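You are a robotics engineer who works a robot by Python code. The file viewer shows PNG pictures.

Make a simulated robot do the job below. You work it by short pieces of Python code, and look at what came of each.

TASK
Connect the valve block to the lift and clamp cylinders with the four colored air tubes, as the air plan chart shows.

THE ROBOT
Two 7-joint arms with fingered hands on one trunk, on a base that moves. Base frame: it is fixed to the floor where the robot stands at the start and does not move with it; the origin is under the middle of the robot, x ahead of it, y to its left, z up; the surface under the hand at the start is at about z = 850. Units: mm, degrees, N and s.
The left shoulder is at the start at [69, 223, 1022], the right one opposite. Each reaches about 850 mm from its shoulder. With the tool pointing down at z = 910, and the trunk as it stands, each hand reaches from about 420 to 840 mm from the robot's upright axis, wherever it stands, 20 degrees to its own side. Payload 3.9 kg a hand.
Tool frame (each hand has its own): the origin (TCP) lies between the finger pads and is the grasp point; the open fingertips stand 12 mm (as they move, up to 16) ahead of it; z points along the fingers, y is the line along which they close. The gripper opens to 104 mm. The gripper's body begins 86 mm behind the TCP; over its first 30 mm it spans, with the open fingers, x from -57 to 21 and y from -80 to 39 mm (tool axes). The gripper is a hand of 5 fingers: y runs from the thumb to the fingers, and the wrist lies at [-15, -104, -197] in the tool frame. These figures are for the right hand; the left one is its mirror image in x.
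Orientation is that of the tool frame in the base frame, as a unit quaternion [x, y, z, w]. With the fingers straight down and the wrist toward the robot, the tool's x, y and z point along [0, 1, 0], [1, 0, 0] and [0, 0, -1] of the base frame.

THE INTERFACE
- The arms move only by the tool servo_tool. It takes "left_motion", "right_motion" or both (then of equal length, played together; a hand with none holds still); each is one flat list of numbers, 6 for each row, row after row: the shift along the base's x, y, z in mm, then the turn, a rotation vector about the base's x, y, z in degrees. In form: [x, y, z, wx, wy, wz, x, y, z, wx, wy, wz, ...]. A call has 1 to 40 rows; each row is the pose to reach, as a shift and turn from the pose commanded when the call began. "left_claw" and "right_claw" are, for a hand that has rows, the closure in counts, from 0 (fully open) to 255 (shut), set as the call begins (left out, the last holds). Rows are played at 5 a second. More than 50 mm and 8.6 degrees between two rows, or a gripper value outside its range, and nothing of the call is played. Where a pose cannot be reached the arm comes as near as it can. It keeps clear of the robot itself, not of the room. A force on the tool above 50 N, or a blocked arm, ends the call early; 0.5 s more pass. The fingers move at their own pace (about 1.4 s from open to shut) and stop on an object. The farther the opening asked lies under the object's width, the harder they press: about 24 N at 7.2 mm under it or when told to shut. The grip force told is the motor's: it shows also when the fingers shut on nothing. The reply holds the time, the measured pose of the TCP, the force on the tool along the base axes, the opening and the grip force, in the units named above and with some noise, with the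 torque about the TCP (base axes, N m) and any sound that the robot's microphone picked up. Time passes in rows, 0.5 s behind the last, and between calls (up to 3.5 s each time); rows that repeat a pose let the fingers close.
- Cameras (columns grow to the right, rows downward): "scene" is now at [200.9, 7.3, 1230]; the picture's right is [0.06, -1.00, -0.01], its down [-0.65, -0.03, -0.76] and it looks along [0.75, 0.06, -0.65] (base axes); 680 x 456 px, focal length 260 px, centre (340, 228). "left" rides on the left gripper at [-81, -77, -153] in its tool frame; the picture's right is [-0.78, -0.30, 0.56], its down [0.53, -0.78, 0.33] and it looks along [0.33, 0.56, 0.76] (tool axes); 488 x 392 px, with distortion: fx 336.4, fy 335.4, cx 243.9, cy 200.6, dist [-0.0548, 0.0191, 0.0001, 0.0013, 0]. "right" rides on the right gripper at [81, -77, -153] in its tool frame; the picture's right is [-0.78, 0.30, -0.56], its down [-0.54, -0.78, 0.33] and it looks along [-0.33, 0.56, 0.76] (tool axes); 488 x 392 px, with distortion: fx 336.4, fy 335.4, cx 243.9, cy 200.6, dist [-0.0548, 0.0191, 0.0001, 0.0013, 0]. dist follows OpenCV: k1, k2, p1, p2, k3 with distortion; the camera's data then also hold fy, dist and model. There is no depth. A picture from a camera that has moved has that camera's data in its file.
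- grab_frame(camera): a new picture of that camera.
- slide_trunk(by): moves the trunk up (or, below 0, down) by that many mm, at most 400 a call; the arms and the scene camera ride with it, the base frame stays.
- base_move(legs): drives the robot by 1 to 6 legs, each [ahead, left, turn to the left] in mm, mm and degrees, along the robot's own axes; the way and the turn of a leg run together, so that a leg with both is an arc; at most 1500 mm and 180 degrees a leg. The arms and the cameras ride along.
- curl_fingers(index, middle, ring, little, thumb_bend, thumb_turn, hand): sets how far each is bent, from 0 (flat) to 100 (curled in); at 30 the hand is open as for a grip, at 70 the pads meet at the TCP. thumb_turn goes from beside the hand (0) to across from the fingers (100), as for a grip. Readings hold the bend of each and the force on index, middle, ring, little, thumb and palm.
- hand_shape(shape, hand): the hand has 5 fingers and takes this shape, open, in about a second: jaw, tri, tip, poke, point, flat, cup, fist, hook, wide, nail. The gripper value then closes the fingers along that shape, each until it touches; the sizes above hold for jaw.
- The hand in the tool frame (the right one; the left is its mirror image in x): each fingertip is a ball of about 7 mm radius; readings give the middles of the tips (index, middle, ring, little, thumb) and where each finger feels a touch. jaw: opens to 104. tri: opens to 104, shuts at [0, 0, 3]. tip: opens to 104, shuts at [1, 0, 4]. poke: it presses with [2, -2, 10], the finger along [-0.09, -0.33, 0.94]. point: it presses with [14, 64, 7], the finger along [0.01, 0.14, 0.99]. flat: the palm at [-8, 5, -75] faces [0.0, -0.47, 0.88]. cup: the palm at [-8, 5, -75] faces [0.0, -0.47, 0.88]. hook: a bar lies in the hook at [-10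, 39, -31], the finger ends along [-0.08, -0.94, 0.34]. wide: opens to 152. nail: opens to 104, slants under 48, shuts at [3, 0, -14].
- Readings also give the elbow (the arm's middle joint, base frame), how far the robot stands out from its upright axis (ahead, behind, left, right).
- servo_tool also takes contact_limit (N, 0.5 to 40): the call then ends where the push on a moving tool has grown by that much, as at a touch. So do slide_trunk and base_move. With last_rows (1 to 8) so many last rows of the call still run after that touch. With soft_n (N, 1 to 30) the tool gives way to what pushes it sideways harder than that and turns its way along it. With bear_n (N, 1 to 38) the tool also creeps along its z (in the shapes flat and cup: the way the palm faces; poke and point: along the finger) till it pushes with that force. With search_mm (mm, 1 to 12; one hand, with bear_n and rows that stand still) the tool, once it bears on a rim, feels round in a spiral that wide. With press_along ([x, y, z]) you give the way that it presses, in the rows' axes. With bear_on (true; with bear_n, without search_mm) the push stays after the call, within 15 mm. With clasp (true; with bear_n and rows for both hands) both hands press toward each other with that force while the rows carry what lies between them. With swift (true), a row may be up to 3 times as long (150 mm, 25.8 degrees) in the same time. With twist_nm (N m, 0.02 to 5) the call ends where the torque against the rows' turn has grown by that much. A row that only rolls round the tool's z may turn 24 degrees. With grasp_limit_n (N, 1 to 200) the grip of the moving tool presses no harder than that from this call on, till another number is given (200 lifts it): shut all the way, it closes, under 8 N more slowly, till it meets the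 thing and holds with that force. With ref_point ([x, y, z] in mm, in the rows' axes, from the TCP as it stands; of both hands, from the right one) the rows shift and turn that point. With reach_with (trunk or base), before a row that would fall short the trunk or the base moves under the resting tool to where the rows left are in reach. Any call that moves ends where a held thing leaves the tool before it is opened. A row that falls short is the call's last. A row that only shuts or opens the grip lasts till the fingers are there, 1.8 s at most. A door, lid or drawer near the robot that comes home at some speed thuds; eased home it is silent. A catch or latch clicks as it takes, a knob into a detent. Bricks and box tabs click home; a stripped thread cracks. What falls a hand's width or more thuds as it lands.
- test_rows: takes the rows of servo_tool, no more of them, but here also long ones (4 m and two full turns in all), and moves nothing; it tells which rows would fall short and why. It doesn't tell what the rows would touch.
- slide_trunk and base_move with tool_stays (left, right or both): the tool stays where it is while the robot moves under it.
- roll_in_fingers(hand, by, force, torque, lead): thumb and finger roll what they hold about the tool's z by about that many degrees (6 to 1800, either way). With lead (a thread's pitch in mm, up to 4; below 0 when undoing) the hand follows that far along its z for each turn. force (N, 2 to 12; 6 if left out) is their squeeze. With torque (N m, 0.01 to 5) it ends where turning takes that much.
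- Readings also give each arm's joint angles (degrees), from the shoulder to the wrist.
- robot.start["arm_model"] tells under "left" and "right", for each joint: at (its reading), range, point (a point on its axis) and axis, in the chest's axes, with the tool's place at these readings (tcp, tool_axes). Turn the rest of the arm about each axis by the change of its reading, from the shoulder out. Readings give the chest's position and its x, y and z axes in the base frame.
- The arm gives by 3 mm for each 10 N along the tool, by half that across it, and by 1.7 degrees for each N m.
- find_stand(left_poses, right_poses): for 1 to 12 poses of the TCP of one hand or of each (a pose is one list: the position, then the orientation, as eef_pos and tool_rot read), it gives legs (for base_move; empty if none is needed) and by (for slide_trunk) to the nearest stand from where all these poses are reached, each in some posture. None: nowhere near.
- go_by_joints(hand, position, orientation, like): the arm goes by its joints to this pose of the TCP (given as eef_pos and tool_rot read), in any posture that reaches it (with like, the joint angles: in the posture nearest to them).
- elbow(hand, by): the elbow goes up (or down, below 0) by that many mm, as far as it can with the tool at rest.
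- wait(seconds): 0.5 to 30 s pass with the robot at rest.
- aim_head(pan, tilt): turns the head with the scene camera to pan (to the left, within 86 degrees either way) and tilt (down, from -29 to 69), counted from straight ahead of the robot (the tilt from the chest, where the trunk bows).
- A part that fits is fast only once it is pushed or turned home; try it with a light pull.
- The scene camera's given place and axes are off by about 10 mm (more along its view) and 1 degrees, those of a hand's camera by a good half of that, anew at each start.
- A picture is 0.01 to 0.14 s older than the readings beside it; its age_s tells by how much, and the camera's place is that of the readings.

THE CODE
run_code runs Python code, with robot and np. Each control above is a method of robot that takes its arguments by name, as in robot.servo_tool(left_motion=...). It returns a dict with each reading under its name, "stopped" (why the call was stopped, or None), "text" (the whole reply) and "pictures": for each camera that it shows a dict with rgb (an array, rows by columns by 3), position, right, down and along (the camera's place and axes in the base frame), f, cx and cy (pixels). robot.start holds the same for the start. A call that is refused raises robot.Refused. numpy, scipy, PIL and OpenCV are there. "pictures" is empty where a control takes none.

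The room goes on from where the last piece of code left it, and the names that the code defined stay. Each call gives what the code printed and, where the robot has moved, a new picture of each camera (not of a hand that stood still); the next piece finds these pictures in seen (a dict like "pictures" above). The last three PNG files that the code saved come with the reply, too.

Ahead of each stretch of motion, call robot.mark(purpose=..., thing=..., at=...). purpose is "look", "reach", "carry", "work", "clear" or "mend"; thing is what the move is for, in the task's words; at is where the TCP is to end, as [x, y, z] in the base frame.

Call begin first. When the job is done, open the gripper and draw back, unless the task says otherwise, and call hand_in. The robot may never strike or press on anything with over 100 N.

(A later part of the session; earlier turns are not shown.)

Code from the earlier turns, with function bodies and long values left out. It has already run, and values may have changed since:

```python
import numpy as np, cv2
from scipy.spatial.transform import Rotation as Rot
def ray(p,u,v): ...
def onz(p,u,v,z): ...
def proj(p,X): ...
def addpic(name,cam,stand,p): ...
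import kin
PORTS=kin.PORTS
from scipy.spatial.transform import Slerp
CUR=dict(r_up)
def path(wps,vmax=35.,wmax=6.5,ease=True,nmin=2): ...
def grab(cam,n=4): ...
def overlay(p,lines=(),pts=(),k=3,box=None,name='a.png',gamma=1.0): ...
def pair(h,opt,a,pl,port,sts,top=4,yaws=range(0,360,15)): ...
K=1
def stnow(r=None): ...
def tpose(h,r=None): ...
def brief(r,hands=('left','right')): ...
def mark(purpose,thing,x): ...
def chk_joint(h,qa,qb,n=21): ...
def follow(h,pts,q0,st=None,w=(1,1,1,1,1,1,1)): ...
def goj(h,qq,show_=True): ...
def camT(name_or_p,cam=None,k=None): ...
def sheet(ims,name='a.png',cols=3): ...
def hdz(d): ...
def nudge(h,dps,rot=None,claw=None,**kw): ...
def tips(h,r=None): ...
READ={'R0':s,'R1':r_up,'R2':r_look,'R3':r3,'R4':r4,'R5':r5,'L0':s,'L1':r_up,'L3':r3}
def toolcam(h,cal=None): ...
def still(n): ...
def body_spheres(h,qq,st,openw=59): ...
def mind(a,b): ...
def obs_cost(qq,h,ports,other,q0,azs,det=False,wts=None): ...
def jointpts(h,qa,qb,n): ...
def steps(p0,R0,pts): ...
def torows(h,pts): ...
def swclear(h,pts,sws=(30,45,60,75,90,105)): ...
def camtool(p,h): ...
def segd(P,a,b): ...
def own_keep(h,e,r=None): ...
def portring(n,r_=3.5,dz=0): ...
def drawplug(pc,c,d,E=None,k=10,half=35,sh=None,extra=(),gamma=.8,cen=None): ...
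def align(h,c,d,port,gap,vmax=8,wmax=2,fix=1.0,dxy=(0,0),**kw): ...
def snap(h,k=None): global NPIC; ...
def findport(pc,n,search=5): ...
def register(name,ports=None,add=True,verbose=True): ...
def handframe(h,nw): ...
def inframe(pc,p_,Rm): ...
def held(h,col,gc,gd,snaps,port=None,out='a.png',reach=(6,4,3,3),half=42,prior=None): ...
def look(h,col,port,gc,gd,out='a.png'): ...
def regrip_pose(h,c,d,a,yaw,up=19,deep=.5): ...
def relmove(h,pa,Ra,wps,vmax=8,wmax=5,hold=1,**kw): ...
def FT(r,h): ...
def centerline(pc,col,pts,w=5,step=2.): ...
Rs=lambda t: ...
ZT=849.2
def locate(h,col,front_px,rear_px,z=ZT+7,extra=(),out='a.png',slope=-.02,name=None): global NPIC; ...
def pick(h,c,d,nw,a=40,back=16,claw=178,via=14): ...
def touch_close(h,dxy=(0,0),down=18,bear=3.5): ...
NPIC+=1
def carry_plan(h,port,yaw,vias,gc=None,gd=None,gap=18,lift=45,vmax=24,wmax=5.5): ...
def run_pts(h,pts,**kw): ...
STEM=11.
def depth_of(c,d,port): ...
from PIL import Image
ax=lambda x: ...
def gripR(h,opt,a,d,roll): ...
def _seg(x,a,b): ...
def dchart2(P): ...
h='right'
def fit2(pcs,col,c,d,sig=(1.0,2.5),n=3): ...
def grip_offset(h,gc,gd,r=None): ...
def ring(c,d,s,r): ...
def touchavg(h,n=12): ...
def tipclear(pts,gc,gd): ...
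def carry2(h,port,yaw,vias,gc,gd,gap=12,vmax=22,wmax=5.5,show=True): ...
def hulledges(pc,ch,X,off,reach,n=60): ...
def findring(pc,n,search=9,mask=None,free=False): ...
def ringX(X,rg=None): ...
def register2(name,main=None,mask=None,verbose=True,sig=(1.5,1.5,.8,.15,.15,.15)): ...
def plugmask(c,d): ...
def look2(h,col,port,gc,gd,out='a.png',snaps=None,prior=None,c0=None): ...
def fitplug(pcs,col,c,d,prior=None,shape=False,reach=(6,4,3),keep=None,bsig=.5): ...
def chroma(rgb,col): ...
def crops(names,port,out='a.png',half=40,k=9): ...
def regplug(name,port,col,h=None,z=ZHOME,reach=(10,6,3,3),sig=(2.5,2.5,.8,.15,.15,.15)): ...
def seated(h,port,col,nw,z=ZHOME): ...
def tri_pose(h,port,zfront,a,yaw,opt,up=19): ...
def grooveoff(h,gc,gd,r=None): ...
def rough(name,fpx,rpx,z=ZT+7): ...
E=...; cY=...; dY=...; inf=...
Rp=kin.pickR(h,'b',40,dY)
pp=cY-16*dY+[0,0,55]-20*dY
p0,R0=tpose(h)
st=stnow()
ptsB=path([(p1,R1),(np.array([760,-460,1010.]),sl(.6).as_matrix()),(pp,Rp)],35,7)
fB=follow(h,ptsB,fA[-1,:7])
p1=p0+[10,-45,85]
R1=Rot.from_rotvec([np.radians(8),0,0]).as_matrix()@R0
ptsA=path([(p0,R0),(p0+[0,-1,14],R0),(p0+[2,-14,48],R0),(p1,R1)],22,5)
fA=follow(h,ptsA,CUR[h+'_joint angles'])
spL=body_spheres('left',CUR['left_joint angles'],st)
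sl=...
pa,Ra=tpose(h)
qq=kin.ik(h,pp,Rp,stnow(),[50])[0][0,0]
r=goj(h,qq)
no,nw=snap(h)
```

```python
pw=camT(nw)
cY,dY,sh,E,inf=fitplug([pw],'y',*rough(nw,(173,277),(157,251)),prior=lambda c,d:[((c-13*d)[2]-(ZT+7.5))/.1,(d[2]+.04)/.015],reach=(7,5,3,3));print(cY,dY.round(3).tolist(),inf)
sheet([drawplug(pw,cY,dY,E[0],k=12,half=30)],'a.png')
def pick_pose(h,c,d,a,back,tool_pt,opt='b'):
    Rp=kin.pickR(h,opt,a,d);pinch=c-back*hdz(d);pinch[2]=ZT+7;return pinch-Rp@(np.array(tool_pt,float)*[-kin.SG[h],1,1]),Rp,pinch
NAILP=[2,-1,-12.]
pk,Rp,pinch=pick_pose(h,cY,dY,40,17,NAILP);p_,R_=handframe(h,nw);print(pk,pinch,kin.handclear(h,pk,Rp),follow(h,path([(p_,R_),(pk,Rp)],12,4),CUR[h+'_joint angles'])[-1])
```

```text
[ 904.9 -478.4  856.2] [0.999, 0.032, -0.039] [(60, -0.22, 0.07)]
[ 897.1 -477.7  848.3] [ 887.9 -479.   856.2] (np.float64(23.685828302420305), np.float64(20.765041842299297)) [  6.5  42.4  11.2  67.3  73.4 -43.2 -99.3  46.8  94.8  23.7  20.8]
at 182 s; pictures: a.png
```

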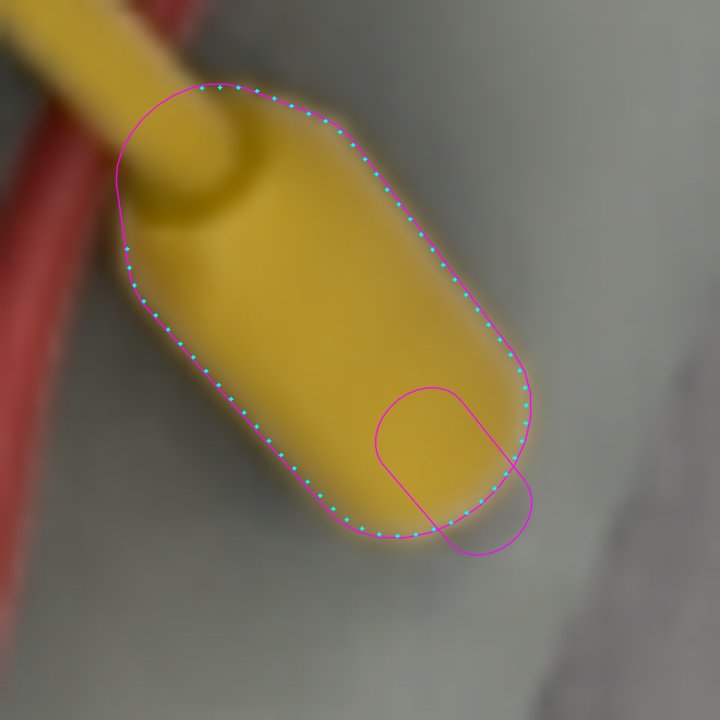

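```python
r=relmove(h,p_,R_,[(pk+[0,0,20],Rp)],vmax=10,wmax=4,hold=0,claw=180);print(r['right_fingertips'],r['right_bend'])
no,nw=snap(h);p_,R_=handframe(h,nw);pw=camT(nw)
c2,d2,sh,E,inf=fitplug([pw],'y',cY,dY,keep=lambda i,e:own_keep(h,e),prior=lambda c,d:[((c-13*d)[2]-(ZT+7.5))/.1,(d[2]+.04)/.015],reach=(7,5,3,3));print(c2,d2.round(3).tolist(),inf)
f=np.array(r['right_fingertips']);print('tips',p_+R_@f[0],p_+R_@f[4],'plug at 17',c2-17*d2)
Image.fromarray(pw['rgb'].astype(np.uint8)).crop((130,150,350,370)).resize((1100,1100),Image.LANCZOS).save('a.png')
po=camT(no);u_=proj(po,pinch)[0].astype(int);Image.fromarray(po['rgb'].astype(np.uint8)).crop((u_[0]-50,u_[1]-50,u_[0]+30,u_[1]+30)).resize((800,800),Image.LANCZOS).save('b.png')
```

```text
t 186.4 stopped: None | trunk [-394.0, -3.0] chest [ 124.8 -436.7 1279.5]
right T [ 896.6 -477.3  870.8] F(t) [1.2 0.7 0. ] Tq [0.03, 0.02, -0.02] w 30.6 gf 0.1 ff [0.0, 0.1, 0.0, 0.1, 0.0, 0.1] 
    q [4.6, 44.7, 11.9, 71.7, 73.1, -44.6, -94.5] sw 49 clear 96
  >> right joints allow a turn about the tool's z of : [360.0, -200.0]
[[1.7, 22.1, -14.1], [-8.8, -3.2, -47.4], [-24.8, -6.7, -54.7], [-35.3, -8.7, -62.6], [2.1, -22.3, -15.4]] [70.0, 93.0, 95.0, 96.0, 50.0, 100.0]
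[ 904.8 -477.8  856.2] [0.999, 0.038, -0.039] [(55, -0.09, 0.07)]
tips [ 885.7 -455.2  879.9] [ 886.1 -499.6  880.4] plug at 17 [ 887.8 -478.5  856.9]
at 186 s; pictures: scene, right, a.png, b.png
```

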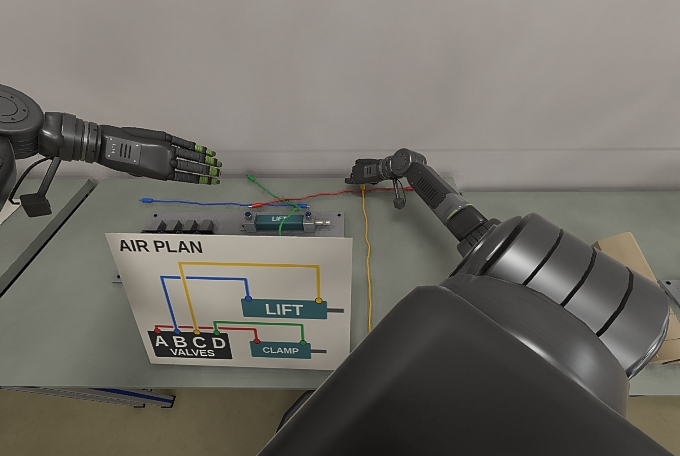

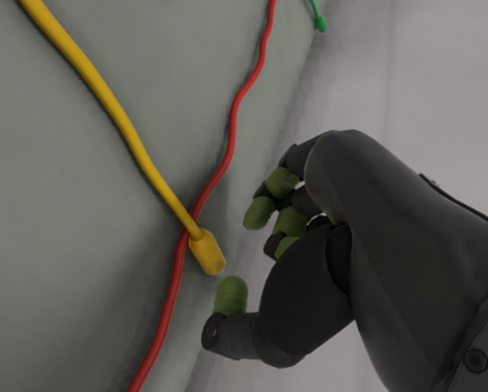

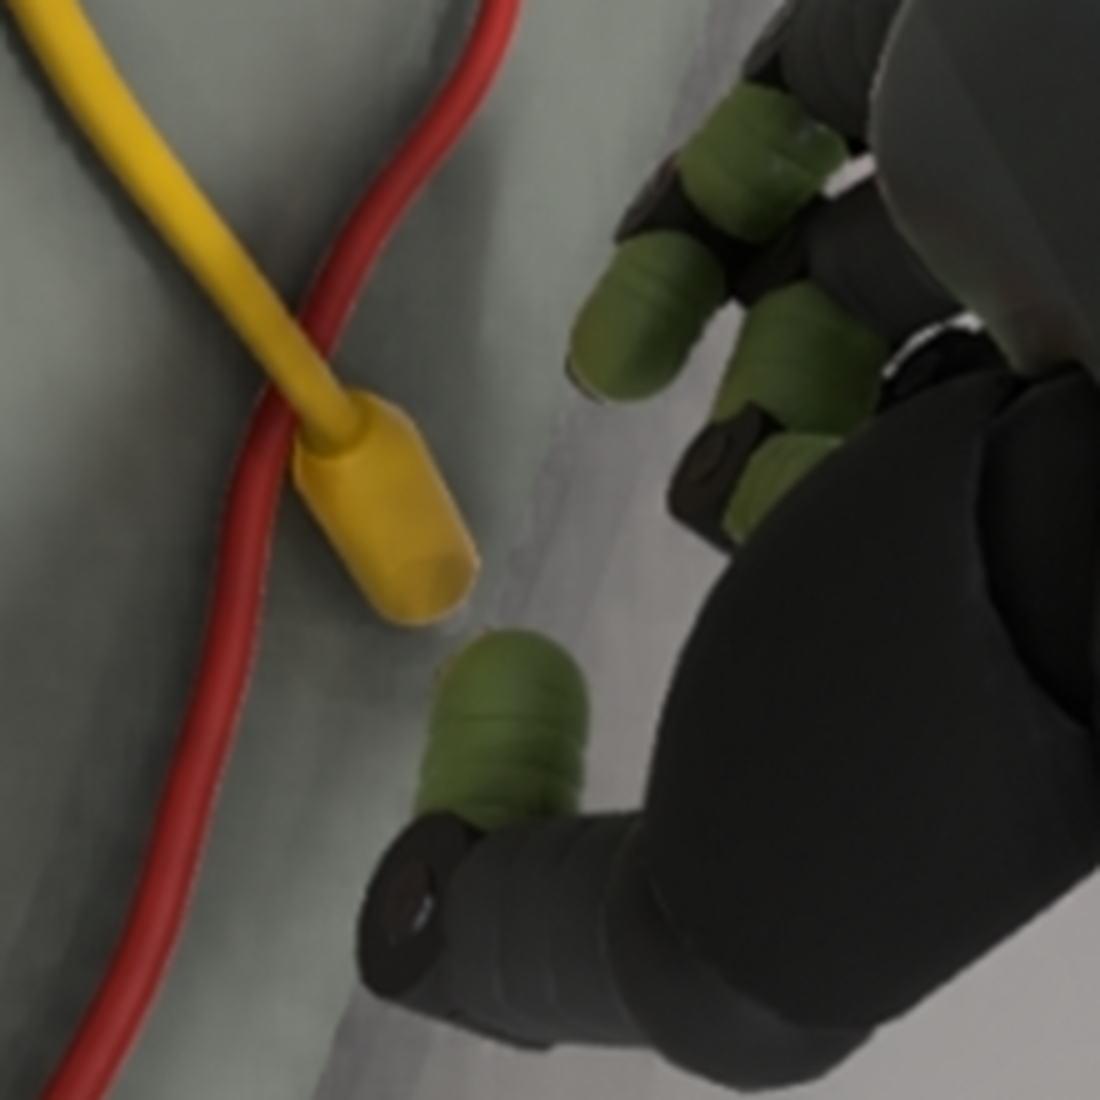

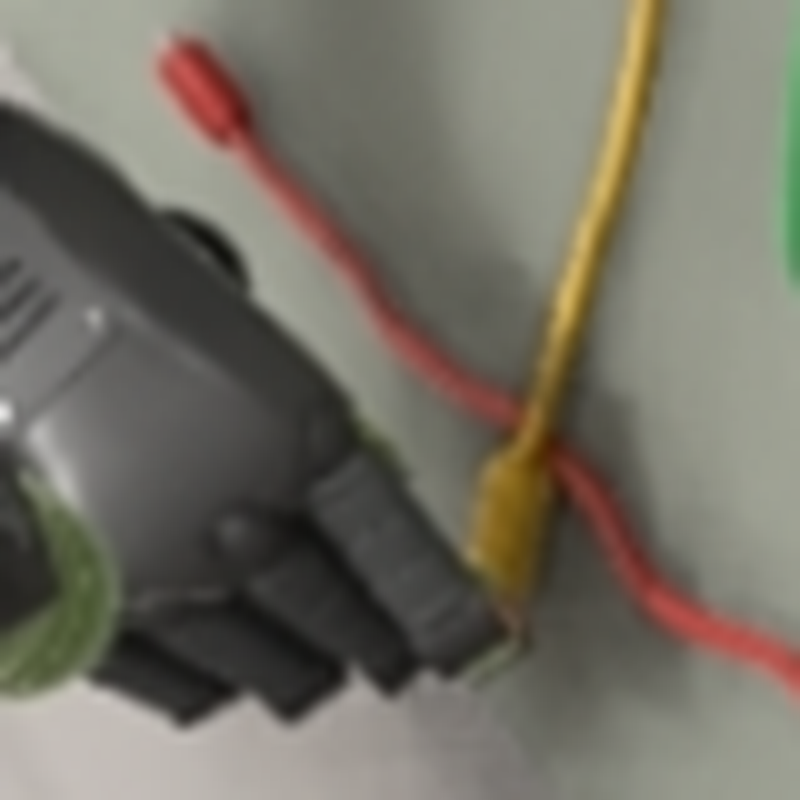

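```python
def touch_close(h,dxy=(0,0),down=27,bear=3.0,limit=7.5,n=6):
    zz=list(np.arange(4,down-8,4))+list(np.arange(down-8,down+.1,2))
    r=nudge(h,[[dxy[0]*min(1,z/12),dxy[1]*min(1,z/12),-z] for z in zz],contact_limit=2.5)
    if not r['stopped']: print('no touch');return r
    print(r[h+'_fingertips'])
    r=nudge(h,still(n),claw=255,bear_n=bear,press_along=[0,0,-1],grasp_limit_n=limit);print(r[h+'_fingertips']);return r
r=touch_close(h,(1.5,-1.0),down=29)
no,nw=snap(h);p_,R_=handframe(h,nw);pw=camT(nw)
Image.fromarray(pw['rgb'].astype(np.uint8)).crop((130,150,350,370)).resize((1100,1100),Image.LANCZOS).point(lambda v:int(255*(v/255)**.75)).save('b.png')
f=np.array(r['right_fingertips']);print('tips',p_+R_@f[0],p_+R_@f[4])
```

```text
t 188.8 stopped: stopped in row 10 (right hand): the force on the tool changed by as much as was asked; the commanded pose now lies on the row's line, as far along as the tool got | trunk [-394.0, -3.0] chest [ 125.1 -436.8 1279.5]
right T [ 898.7 -479.   849.3] F(t) [0.9 0.  0.1] Tq [0.02, 0.0, 0.0] w 31.3 gf 0.1 ff [0.1, 0.1, 0.0, 0.0, 0.2, 0.0] 
    q [6.0, 43.1, 11.3, 67.5, 74.7, -43.3, -99.3] sw 48 clear 94
  >> right joints allow a turn about the tool's z of : [360.0, -210.0]
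  >> stopped in row 10 (right hand) : the force on the tool changed by as much as was asked; the commanded pose now lies on the row's line, as far along as the tool got
[[1.1, 23.7, -13.5], [-8.8, -3.2, -47.4], [-24.8, -6.7, -54.7], [-35.3, -8.7, -62.6], [2.1, -22.3, -15.4]]
t 191.6 stopped: None | trunk [-394.0, -3.0] chest [ 123.3 -435.3 1279.9]
right T [ 897.8 -478.9  849.1] F(t) [-0.7 -1.5  3.2] Tq [-0.02, 0.03, 0.03] w 8.1 gf 7.5 ff [9.0, 0.1, 0.1, 0.1, 9.7, 0.0] 
    q [5.9, 43.1, 11.3, 67.4, 74.8, -43.2, -99.5] sw 48 clear 95
  >> left_mean force : [-0.01, -0.13, -0.31]
  >> right_mean force : [-0.18, -0.51, 3.06]
  >> right_touch : [[0.7, 4.8, -8.3], None, None, None, [-0.3, -8.8, -9.9]]
  >> right joints allow a turn about the tool's z of : [360.0, -210.0]
[[3.3, 9.7, -13.0], [-9.2, -1.3, -57.3], [-25.7, -4.7, -65.3], [-37.4, -5.6, -71.6], [1.4, -13.7, -14.5]]
tips [ 886.4 -470.   856.4] [ 887.6 -493.4  858.6]
at 192 s; pictures: scene, right, b.png
```

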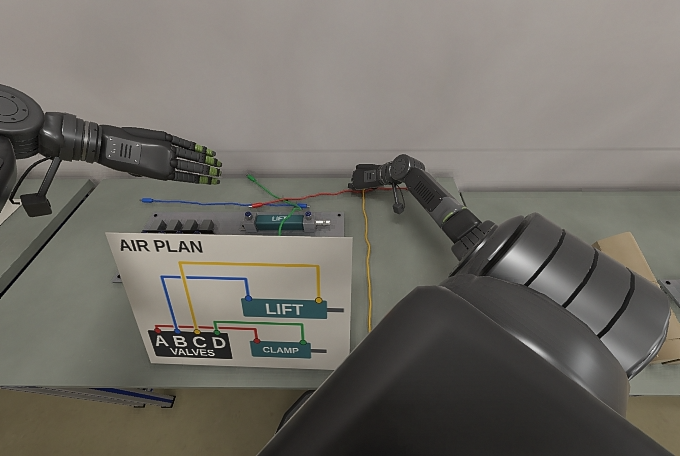

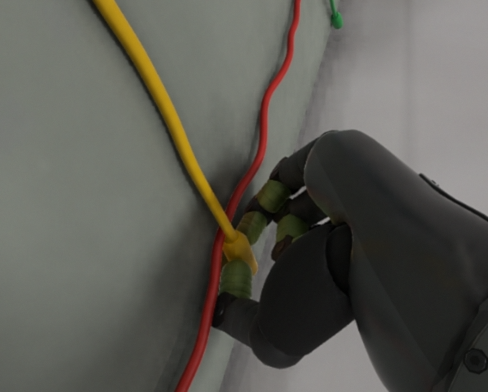

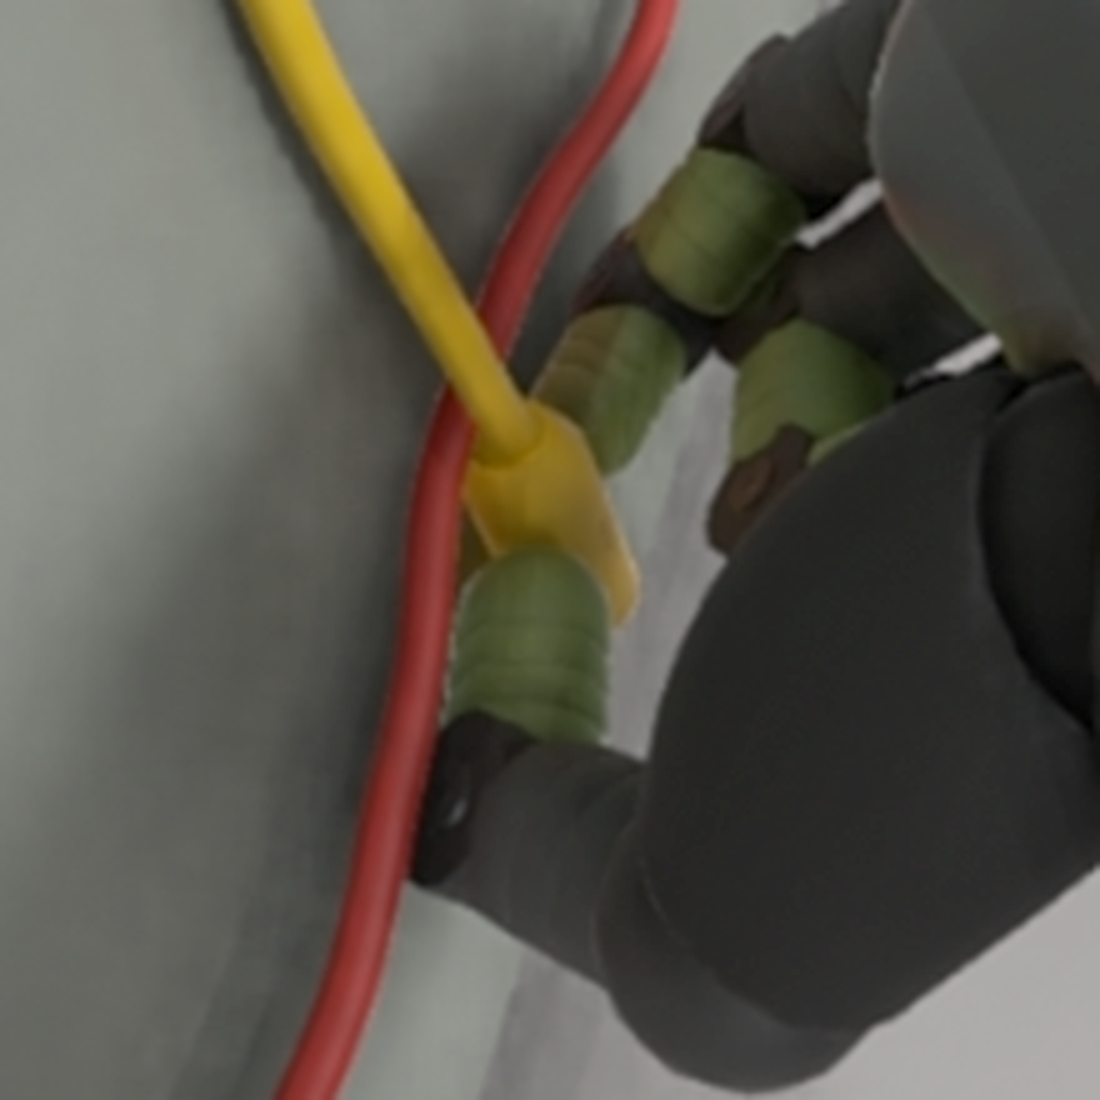

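```python
def own_keep(h,e,r=None):
    r=r or CUR;f=np.array(r[h+'_fingertips']);tc=toolcam(h);nail=r[h+'_shape']=='nail'
    a,b=proj(tc,np.array([f[4]+[0,1,0],f[4]+([0,-30,-14] if nail else [0,-16,-35])]));return segd(e,a,b)>(19 if nail else 21)
g0=(c2-p_)@R_;g1_=d2@R_;ym=-2.0
gc,gd,c,d=held(h,'y',g0,g1_,[(None,nw)],out='a.png',prior=lambda c,d:[((c-17*d)[1]-ym)/.3,(d[2]-g1_[2])/.02]);grip_offset(h,gc,gd)
pk=tpose(h)[0]
for yaw in (120,135):
    pts,f,ph=carry2(h,'Lrod',yaw,[(pk[0]-6,pk[1],pk[2]+70,.03),(868,-472,1190,.3),(790,-400,1140,.7),(722,-326,1010,.97)],gc,gd,vmax=35,wmax=6,show=yaw==135)
    qs=f[:,:7];print('left gap',[round(mind(body_spheres(h,q_,st,14),spL)) for q_ in qs[::3]])
```

```text
in hand [-8.4 -1.9 -2.8] [-0.753, 0.005, 0.658] [(30, -0.07, 0.1)] 
front [ 902.2 -481.1  856. ] dir [0.999, 0.036, -0.024] tilt 88.6 tcp(cam)-tcp(read) [-0.3 -0.4 -0.6]
outward of index -0.0, of thumb 2.3; pinch 15.3 behind the front
yaw 120 rows 27 rot 104 min clear [80.5 22.3 32.9] tip 9.0 end [  1.4  32.4  13.8  96.5  69.4 -58.5  18.6  35.9  98.9 144.7  32.9] [ 709.8 -310.4  944.6]
left gap [330, 330, 330, 330, 330, 313, 259, 206, 209]
yaw 135 rows 26 rot 98 min clear [63.9 21.3 33.1] tip 9.0 end [  9.   37.1   8.9  85.   83.6 -67.    1.9  38.9 119.2 129.4  33.1] [ 707.9 -311.2  944.6]
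[[  5.8  44.2  11.4  69.1  74.2 -44.5 -96.4  48.3  93.4  23.5  36.6  14.3]
 [  3.9  49.2  14.   78.3  71.8 -50.7 -83.2  50.3  93.5  26.1  99.3  77. ]
 [  5.8  54.9  16.   83.3  72.9 -59.  -71.2  50.8  88.1  25.1 167.5 144.6]
 [ 11.2  60.4  16.   85.2  75.6 -67.  -61.9  50.3  82.6  23.2 235.5 211.5]
 [ 21.6  65.6  12.   83.9  79.1 -75.  -53.8  48.8  76.8  21.7 302.1 278.3]
 [ 38.1  67.5   4.   79.7  81.1 -84.7 -44.7  43.8  69.9  22.3 355.4 336.9]
 [ 39.7  66.1   3.4  78.1  83.1 -87.5 -35.2  42.3  63.9  26.2 350.5 328.8]
 [ 36.4  64.    5.1  80.2  85.2 -87.7 -23.8  42.3  67.6  35.9 322.8 297.7]
 [ 31.1  60.9   7.7  83.9  86.7 -86.2 -12.2  42.3  76.6  51.4 286.3 257.5]
 [ 24.5  56.6  10.3  87.8  87.4 -82.9  -1.8  42.3  89.2  70.8 239.7 208.5]
 [ 17.2  50.   11.3  90.8  85.9 -77.4   4.8  41.9 107.1  94.8 173.1 141.9]
 [ 11.9  43.   10.8  89.7  84.9 -71.9   7.4  40.4 122.  115.4 102.   75.7]
 [  9.3  38.2   9.1  86.2  83.8 -67.6   3.1  39.4 123.3 127.6  44.2  20.6]]
left gap [330, 330, 330, 330, 330, 299, 239, 196, 217]
at 192 s; pictures: a.png
```

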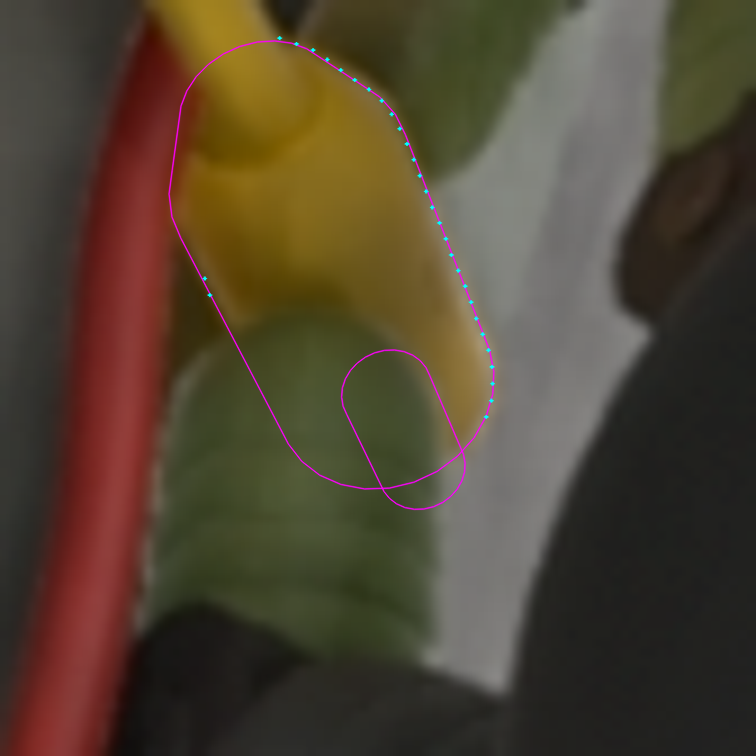

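```python
pts,f,ph=carry2(h,'Lrod',120,[(pk[0]-8,pk[1],pk[2]+70,.03),(858,-476,1130,.3),(785,-410,1095,.7),(718,-322,1000,.97)],gc,gd,gap=11,vmax=32,wmax=6,show=False)
mark('carry','yellow tube plug to lift rod-end port',ph-[0,0,22])
r=run_pts(h,pts,grasp_limit_n=11)
gc,gd,c,d=look2(h,'y','Lrod',gc,gd)
Image.fromarray(camT(f'o{NPIC}')['rgb'].astype(np.uint8)).resize((976,784),Image.LANCZOS).save('b.png')
```

```text
yaw 120 rows 25 rot 104 min clear [91.  23.7 32.1] tip 8.0 end [  1.3  32.7  13.5  96.3  69.6 -58.   18.6  36.4  99.7 144.7  32.1] [ 709.8 -310.4  943.6]
t 197.1 stopped: None | trunk [-394.0, -3.0] chest [ 123.5 -434.8 1278.8]
right T [ 710.9 -310.   944.1] F(t) [-0.1  0.1 -0.2] Tq [-0.02, -0.02, -0.01] w 7.3 gf 4.8 ff [5.1, 0.0, 0.0, 0.1, 5.0, 0.0] 
    q [1.1, 32.6, 13.9, 97.0, 69.3, -58.7, 18.8] sw 36 clear 98
  >> right_touch : [[0.5, 4.6, -10.4], None, None, None, [0.7, -8.1, -11.2]]
  >> right joints allow a turn about the tool's z of : [180.0, -120.0]
[3.3, 9.7, -13.0] [2.9, -14.0, -15.0]
!! main port not found in w70
o70 pe [0.27, 0.03, 0.37, -0.0, 0.07, 0.04] {'Lrear': [-0.3, -0.0], 'Lrod': [0.0, 0.0], 'Crear': [-0.1, -0.0]}
w70 pe [-0.61, -1.2, -0.06, 0.06, -0.02, 0.03] {'C': [0.0, -0.2], 'D': [0.0, 0.1], 'Lrear': [-0.1, -0.1]}
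!! main port not found in w70
in hand [-13.2   0.1 -10.7] [-0.994, 0.11, -0.017] [(36, -0.49, 0.38), (51, -0.24, 0.18)] 
front [ 719.  -324.9  940.1] dir [0.426, -0.529, -0.734] tilt 42.7 tcp(cam)-tcp(read) [-0.3 -0.4 -1.2]
tip - port [ 11.8 -12.7  14.9]
outward of index 2.6, of thumb 4.6; pinch 16.4 behind the front
at 197 s; pictures: scene, right, a.png, b.png
```

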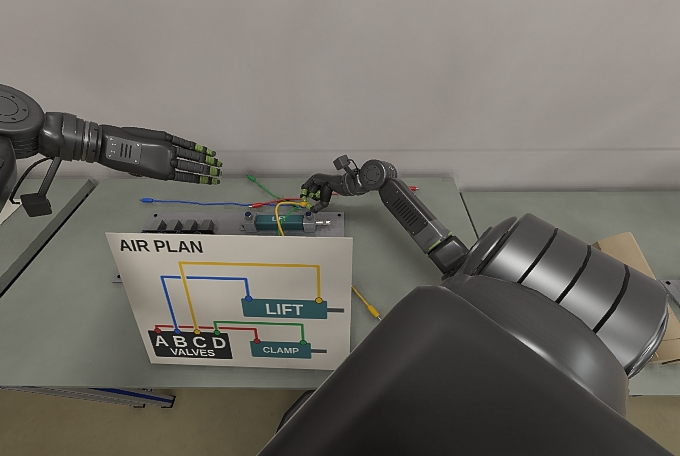

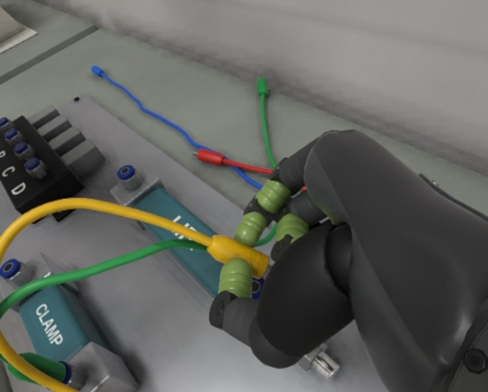

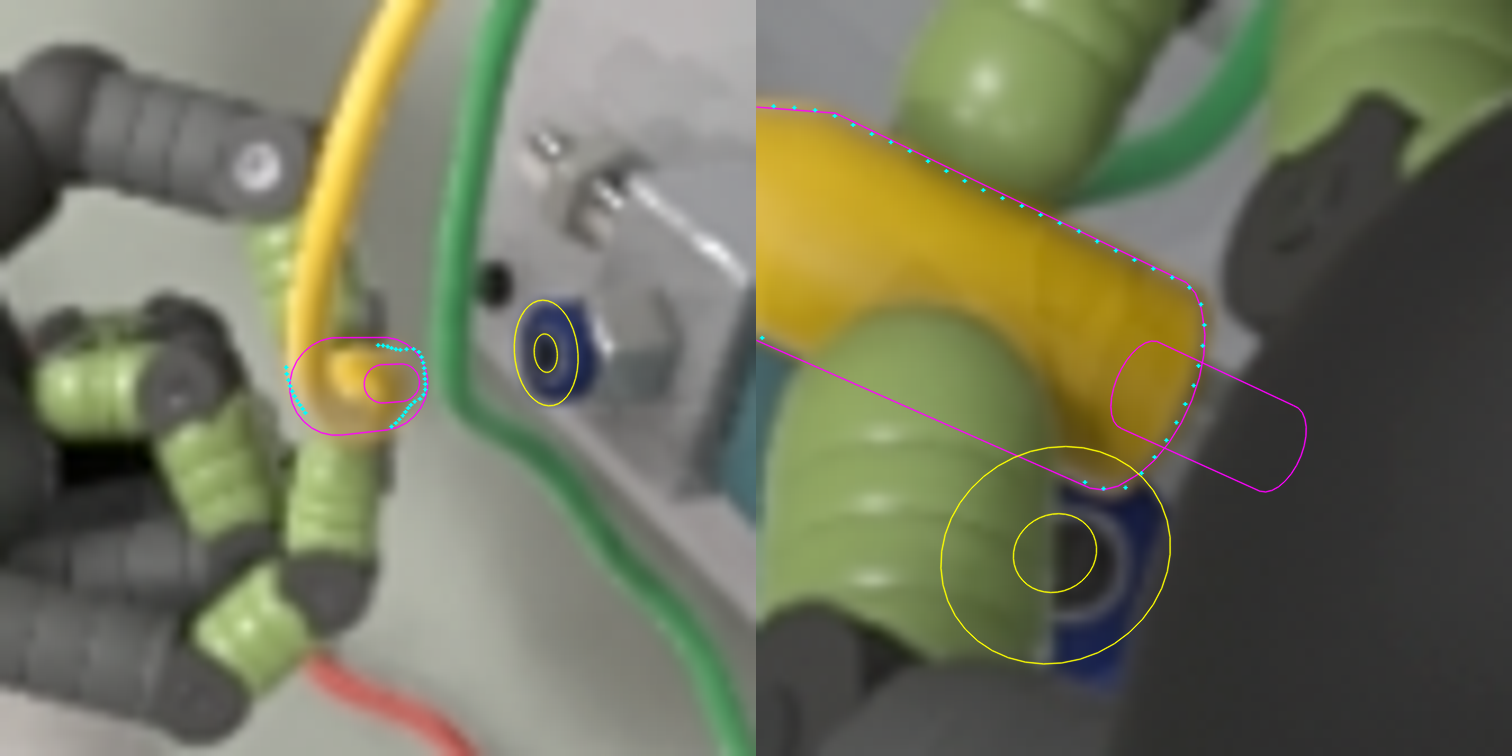

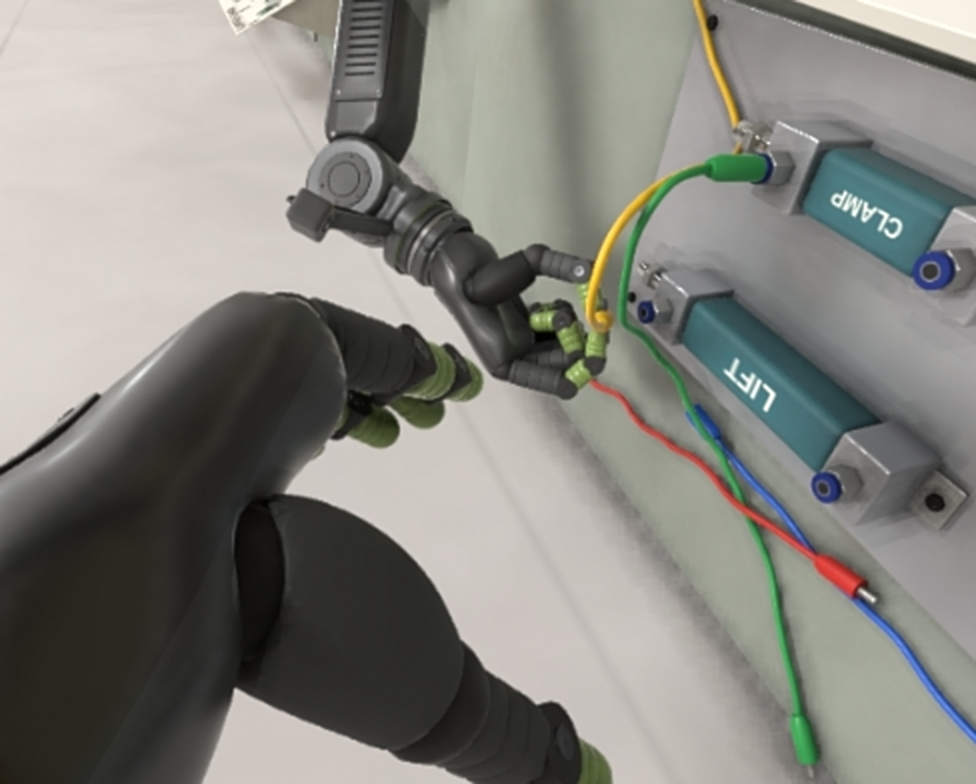

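```python
NPIC+=1;ns=f's{NPIC}';addpic(ns,'scene',K,grab('scene',6));ps=camT(ns)
Image.fromarray(ps['rgb'].astype(np.uint8)).crop((230,150,440,340)).resize((1260,1140),Image.LANCZOS).save('a.png')
cN,dN=rough(ns,(378,316),(367,304));cN,dN,sh,E,inf=fitplug([ps],'y',cN,dN,prior=lambda c,d:[((c-13*d)[2]-(ZT+7))/.1,(d[2])/.02],reach=(4,3,3));print('yN',cN,dN.round(2).tolist(),inf)
sheet([drawplug(ps,cN,dN,E[0],k=12,half=25)],'b.png')
def show(o,n=5):
    for x in o[:n]: print('   %.0f sc %.0f'%x[:2],x[2] if not isinstance(x[2],dict) else 'here','yaw',x[3],'br',x[4],'sw',[float(v) for v in x[5]+x[6]],x[7],x[8],'rot',x[9])
pN=tuple((cN-16*dN)[:2])
for opt in 'ab':
    show([x for x in pair('right',opt,40,(pN,dN[:2]),'Lrod',[st],top=0) if x[4]==0])
S1b=[(145,v_,hd,241) for v_ in (-330,-260,-190,-120) for hd in (30,45,60)]
show([x for x in pair('right','a',40,(pN,dN[:2]),'C',S1b,top=0) if x[4]==0])
show([x for x in pair('right','b',40,((800,-465),(1,0)),'C',S1b,top=0) if x[4]==0],8)
```

```text
yN [ 448.5 -500.5  856.2] [-0.77, -0.64, 0.0] [(67, -0.26, 0.07)]
right a 40 ((np.float64(460.8008879187898), np.float64(-490.2011120688162)), array([-0.8, -0.6])) -> Lrod
   46 sc 60 here yaw 30 br 0 sw [52.5, 127.5, 0.0, 120.0] [-3, 55, -21, 100, 100, -93, -55] [-1, 20, 18, 109, 58, -66, -103] rot 90
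   45 sc 60 here yaw 15 br 0 sw [52.5, 127.5, 0.0, 120.0] [-3, 55, -21, 100, 100, -93, -55] [-5, 30, 5, 115, 38, -49, -70] rot 93
   44 sc 60 here yaw 45 br 0 sw [52.5, 127.5, 0.0, 105.0] [-3, 55, -21, 100, 100, -93, -55] [9, 13, 29, 100, 62, -88, -123] rot 90
   43 sc 60 here yaw 60 br 0 sw [52.5, 127.5, 0.0, 105.0] [-3, 55, -21, 100, 100, -93, -55] [13, 21, 24, 90, 73, -95, -132] rot 92
   42 sc 60 here yaw 75 br 0 sw [52.5, 127.5, 7.5, 105.0] [-3, 55, -21, 100, 100, -93, -55] [17, 38, 5, 77, 93, -91, -143] rot 95
hand hits (np.float64(-36.15527431318462), np.float64(28.41981166128557))
right b 40 ((np.float64(460.8008879187898), np.float64(-490.2011120688162)), array([-0.8, -0.6])) -> Lrod
right a 40 ((np.float64(460.8008879187898), np.float64(-490.2011120688162)), array([-0.8, -0.6])) -> C
   25 sc 44 (145, -330, 45, 241) yaw 30 br 0 sw [67.5, 135.0, 90.0, 135.0] [-23, 62, -7, 103, 103, -91, -65] [73, 34, -103, 87, 9, -27, 16] rot 90
   25 sc 45 (145, -260, 45, 241) yaw 30 br 0 sw [82.5, 127.5, 90.0, 127.5] [-41, 62, 9, 101, 103, -93, -75] [70, 46, -102, 100, 4, -28, 17] rot 90
   24 sc 43 (145, -330, 45, 241) yaw 60 br 0 sw [67.5, 135.0, 82.5, 135.0] [-23, 62, -7, 103, 103, -91, -65] [71, 36, -98, 73, 141, -19, -133] rot 92
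   23 sc 43 (145, -260, 45, 241) yaw 75 br 0 sw [82.5, 127.5, 82.5, 97.5] [-41, 62, 9, 101, 103, -93, -75] [69, 45, -95, 74, 149, -39, -152] rot 95
   21 sc 41 (145, -190, 45, 241) yaw 60 br 0 sw [90.0, 112.5, 90.0, 127.5] [-51, 55, 23, 97, 98, -101, -85] [61, 60, -89, 95, 134, -20, -135] rot 92
right b 40 ((800, -465), (1, 0)) -> C
   22 sc 45 (145, -260, 60, 241) yaw 150 br 0 sw [37.5, 90.0, 82.5, 127.5] [-36, 22, 63, 90, 84, -56, -113] [47, 65, -73, 82, 145, -26, -20] rot 94
   22 sc 44 (145, -190, 60, 241) yaw 165 br 0 sw [52.5, 90.0, 82.5, 105.0] [-47, 28, 63, 80, 103, -53, -125] [39, 68, -63, 76, 147, -47, -33] rot 91
   21 sc 42 (145, -190, 60, 241) yaw 150 br 0 sw [52.5, 90.0, 90.0, 127.5] [-47, 28, 63, 80, 103, -53, -125] [21, 72, -48, 89, 143, -29, -23] rot 94
   21 sc 44 (145, -190, 60, 241) yaw 180 br 0 sw [52.5, 90.0, 82.5, 105.0] [-47, 28, 63, 80, 103, -53, -125] [52, 61, -74, 62, 148, -65, -42] rot 90
   17 sc 40 (145, -260, 60, 241) yaw 165 br 0 sw [37.5, 90.0, 82.5, 135.0] [-36, 22, 63, 90, 84, -56, -113] [55, 59, -79, 67, 151, -46, -33] rot 91
   17 sc 40 (145, -190, 60, 241) yaw 195 br 0 sw [52.5, 90.0, 75.0, 105.0] [-47, 28, 63, 80, 103, -53, -125] [60, 51, -81, 45, 146, -83, -51] rot 91
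   16 sc 48 (145, -330, 60, 241) yaw 150 br 0 sw [15.0, 180.0, 82.5, 135.0] [-25, 17, 61, 97, 68, -61, -105] [85, 50, -131, 71, -148, -26, -62] rot 94
   15 sc 45 (145, -260, 30, 241) yaw 135 br 0 sw [7.5, 135.0, 97.5, 135.0] [6, 26, 30, 81, 61, -66, -111] [85, 19, -132, 63, -139, -20, -62] rot 98
at 197 s; pictures: a.png, b.png
```

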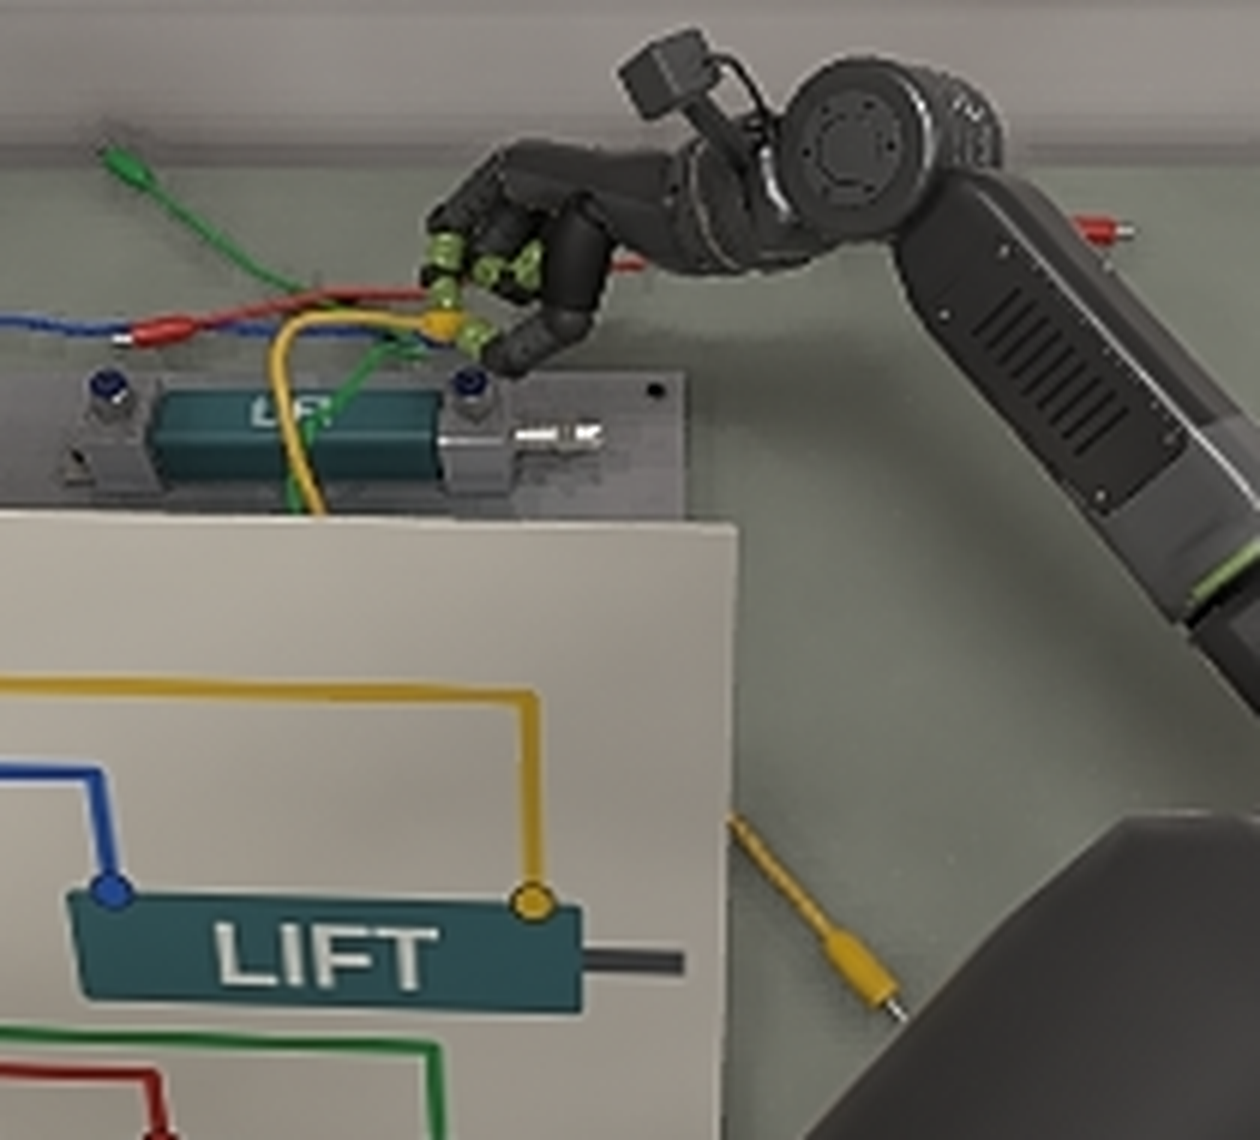

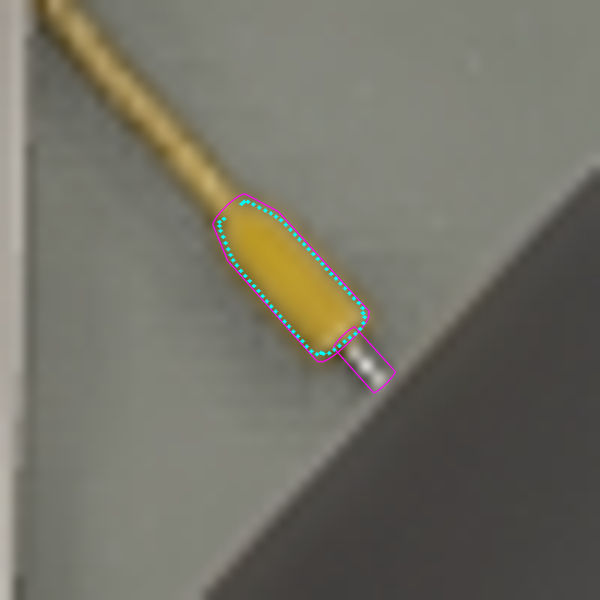

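```python
p63,R63=handframe(h,'w63');pc=inframe(camT('o63'),p63,R63)
def onx(pc,u,v,x): o,d_=ray(pc,u,v);return o+d_*(x-o[0])/d_[0]
for nm,(u_,v_),x in [('little MCP',(290,225),-52),('little PIP',(440,297),-51),('little DIP',(407,365),-46),('little tip',(345,347),-36),('ring MCP',(312,162),-36),('ring PIP',(510,235),-36),('ring DIP',(458,352),-33),('middle PIP',(537,40),-18),('middle DIP',(672,62),-17)]:
    print(nm,onx(pc,200+u_/4-.37,v_/4-.37,x))
print(READ['w63']['right_fingertips'])
X=np.array(PORTS['Lrod']);box=lambda lo,hi:[(np.array([[lo[0],lo[1],z],[hi[0],lo[1],z],[hi[0],hi[1],z],[lo[0],hi[1],z],[lo[0],lo[1],z]]),(255,0,255)) for z in (hi[2],)]
L=box((691,-337,858),(733,-301,900))
overlay(camT('o67'),L,k=9,box=(290,110,400,210),name='a.png');overlay(camT('w70'),L,k=4,box=(170,220,380,392),name='b.png');overlay(ps,L,k=14,box=(280,195,350,245),name='c.png')
```

```text
little MCP [-52.   21.5 -80. ]
little PIP [-51.   13.4 -43.9]
little DIP [-46.   -5.3 -47.7]
little tip [-36.   -8.5 -64.1]
ring MCP [-36.   31.5 -80.4]
ring PIP [-36.   25.6 -33. ]
ring DIP [-33.   -4.2 -37.5]
middle PIP [-18.   62.  -39.2]
middle DIP [-17.   63.2  -9.9]
[[7.8, 55.1, 3.8], [-10.2, 54.6, 5.5], [-24.8, -7.3, -57.4], [-35.3, -7.9, -64.8], [-0.3, -57.0, 3.1]]
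at 197 s; pictures: a.png, b.png, c.png
```

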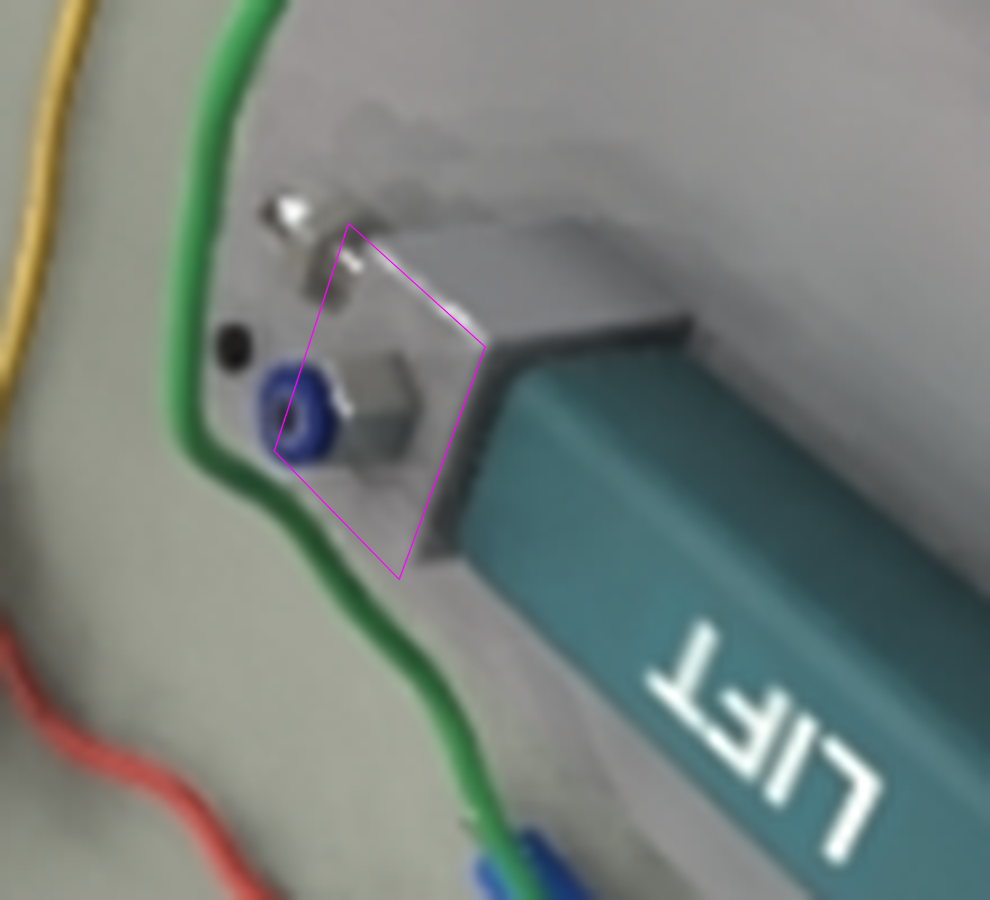

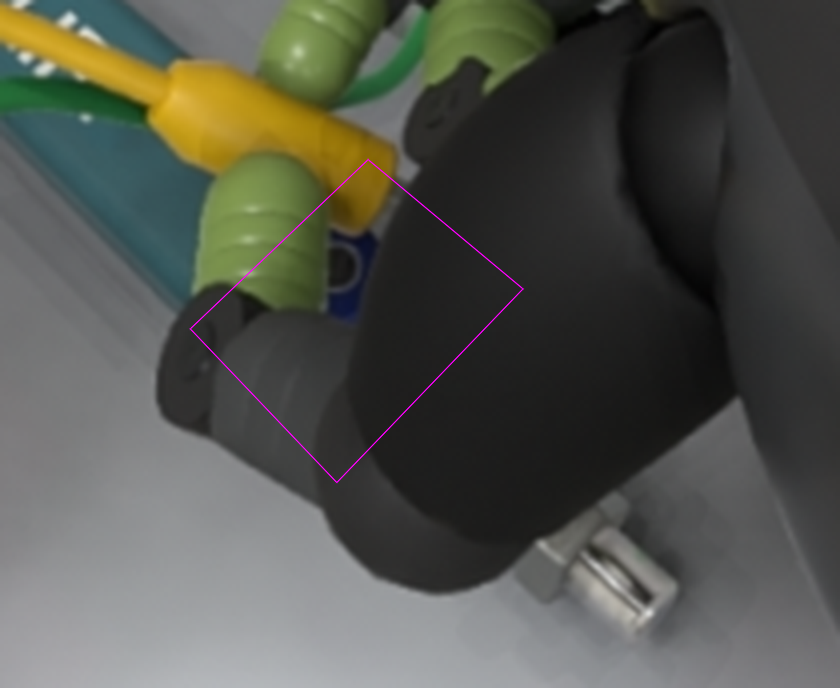

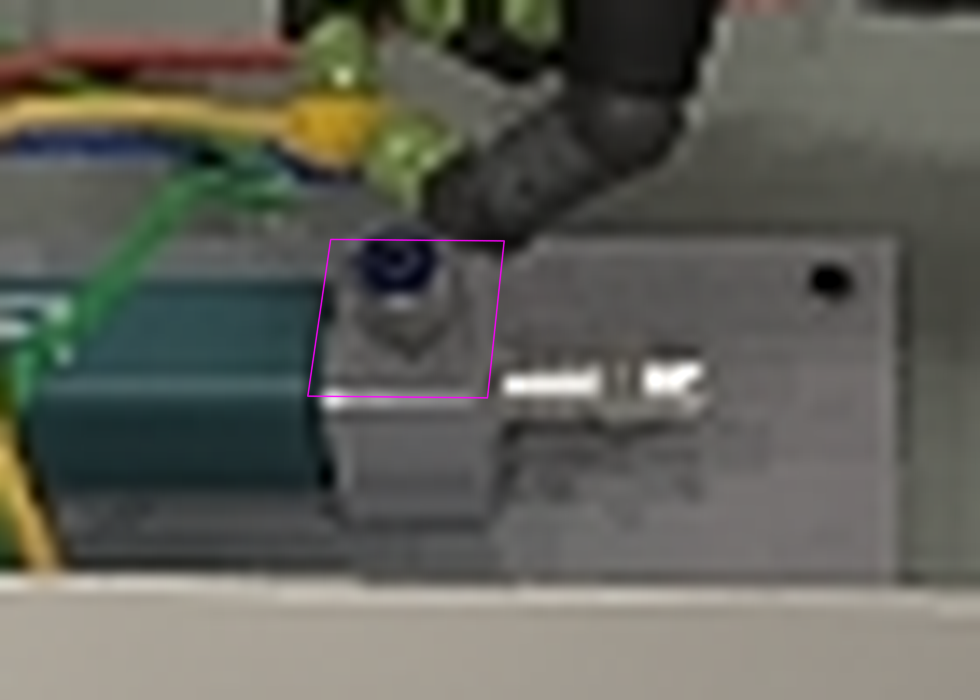

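```python
kin.BOX[2]=([691,-336,850],[731,-127,899])
kin.BOX[4]=([702,-389,868],[723,-336,889])
HS0=kin.HS.copy()
hs=[list(x) for x in HS0 if not (x[2]>-50 and x[0]<-10)]
hs+=[[-42,13.4,-44,9.5],[-40,4,-46,7.5],[-38,-5.3,-47.7,8],[-36,-6,-68,7],[-28,25.6,-33,9.5],[-27,10,-35,8],[-25.5,-4.2,-37.5,8],[-11,28,-30,9.5],[-10,-1,-33,8],[-44,18,-62,9.5],[-46,21,-80,11]]
kin.HS=np.array(hs,float)
gc=np.array([-13.2,-1.,-10.7]);gd=np.array([-1,.05,-.015]);gd/=np.linalg.norm(gd)
for yaw in (130,135,140,145,150):
    Ri=kin.insR(h,gd,yaw);pi=np.array(PORTS['Lrod'])+[0,0,6]-Ri@gc;p0,R0=tpose(h)
    ph=pi+[0,0,5+12];f=follow(h,path([(p0,R0),((p0+ph)/2+[0,0,6],Slerp([0,1],Rot.from_matrix([R0,Ri]))(.5).as_matrix()),(ph,Ri),(pi,Ri)],10,4),CUR[h+'_joint angles']);print(yaw,f[-1],f[:,8:].min(0))
```

```text
130 [ 13.2  23.   22.7  58.6 106.3 -78.4  -6.6  19.6  24.7 129.2   1.4] [ 24.7 129.2   1.4]
135 [ 17.3  25.   20.5  52.1 106.4 -83.7  -8.8  20.1  24.7 111.1   1.7] [ 24.7 111.1   1.7]
140 [ 22.2  26.7  18.   44.6 105.7 -89.2 -11.5  20.2  24.7  93.5   2.6] [24.7 93.5  2.6]
145 [ 28.1  28.5  13.9  35.4 105.5 -94.4 -15.5  21.2  24.7  76.5   2.8] [24.7 76.5  2.8]
150 [  37.    29.9    9.1   21.3  103.2 -100.2  -22.    21.2   24.7   60.2    3.1] [24.7 60.2  3.1]
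at 197 s; pictures: none, as the robot has not moved
```

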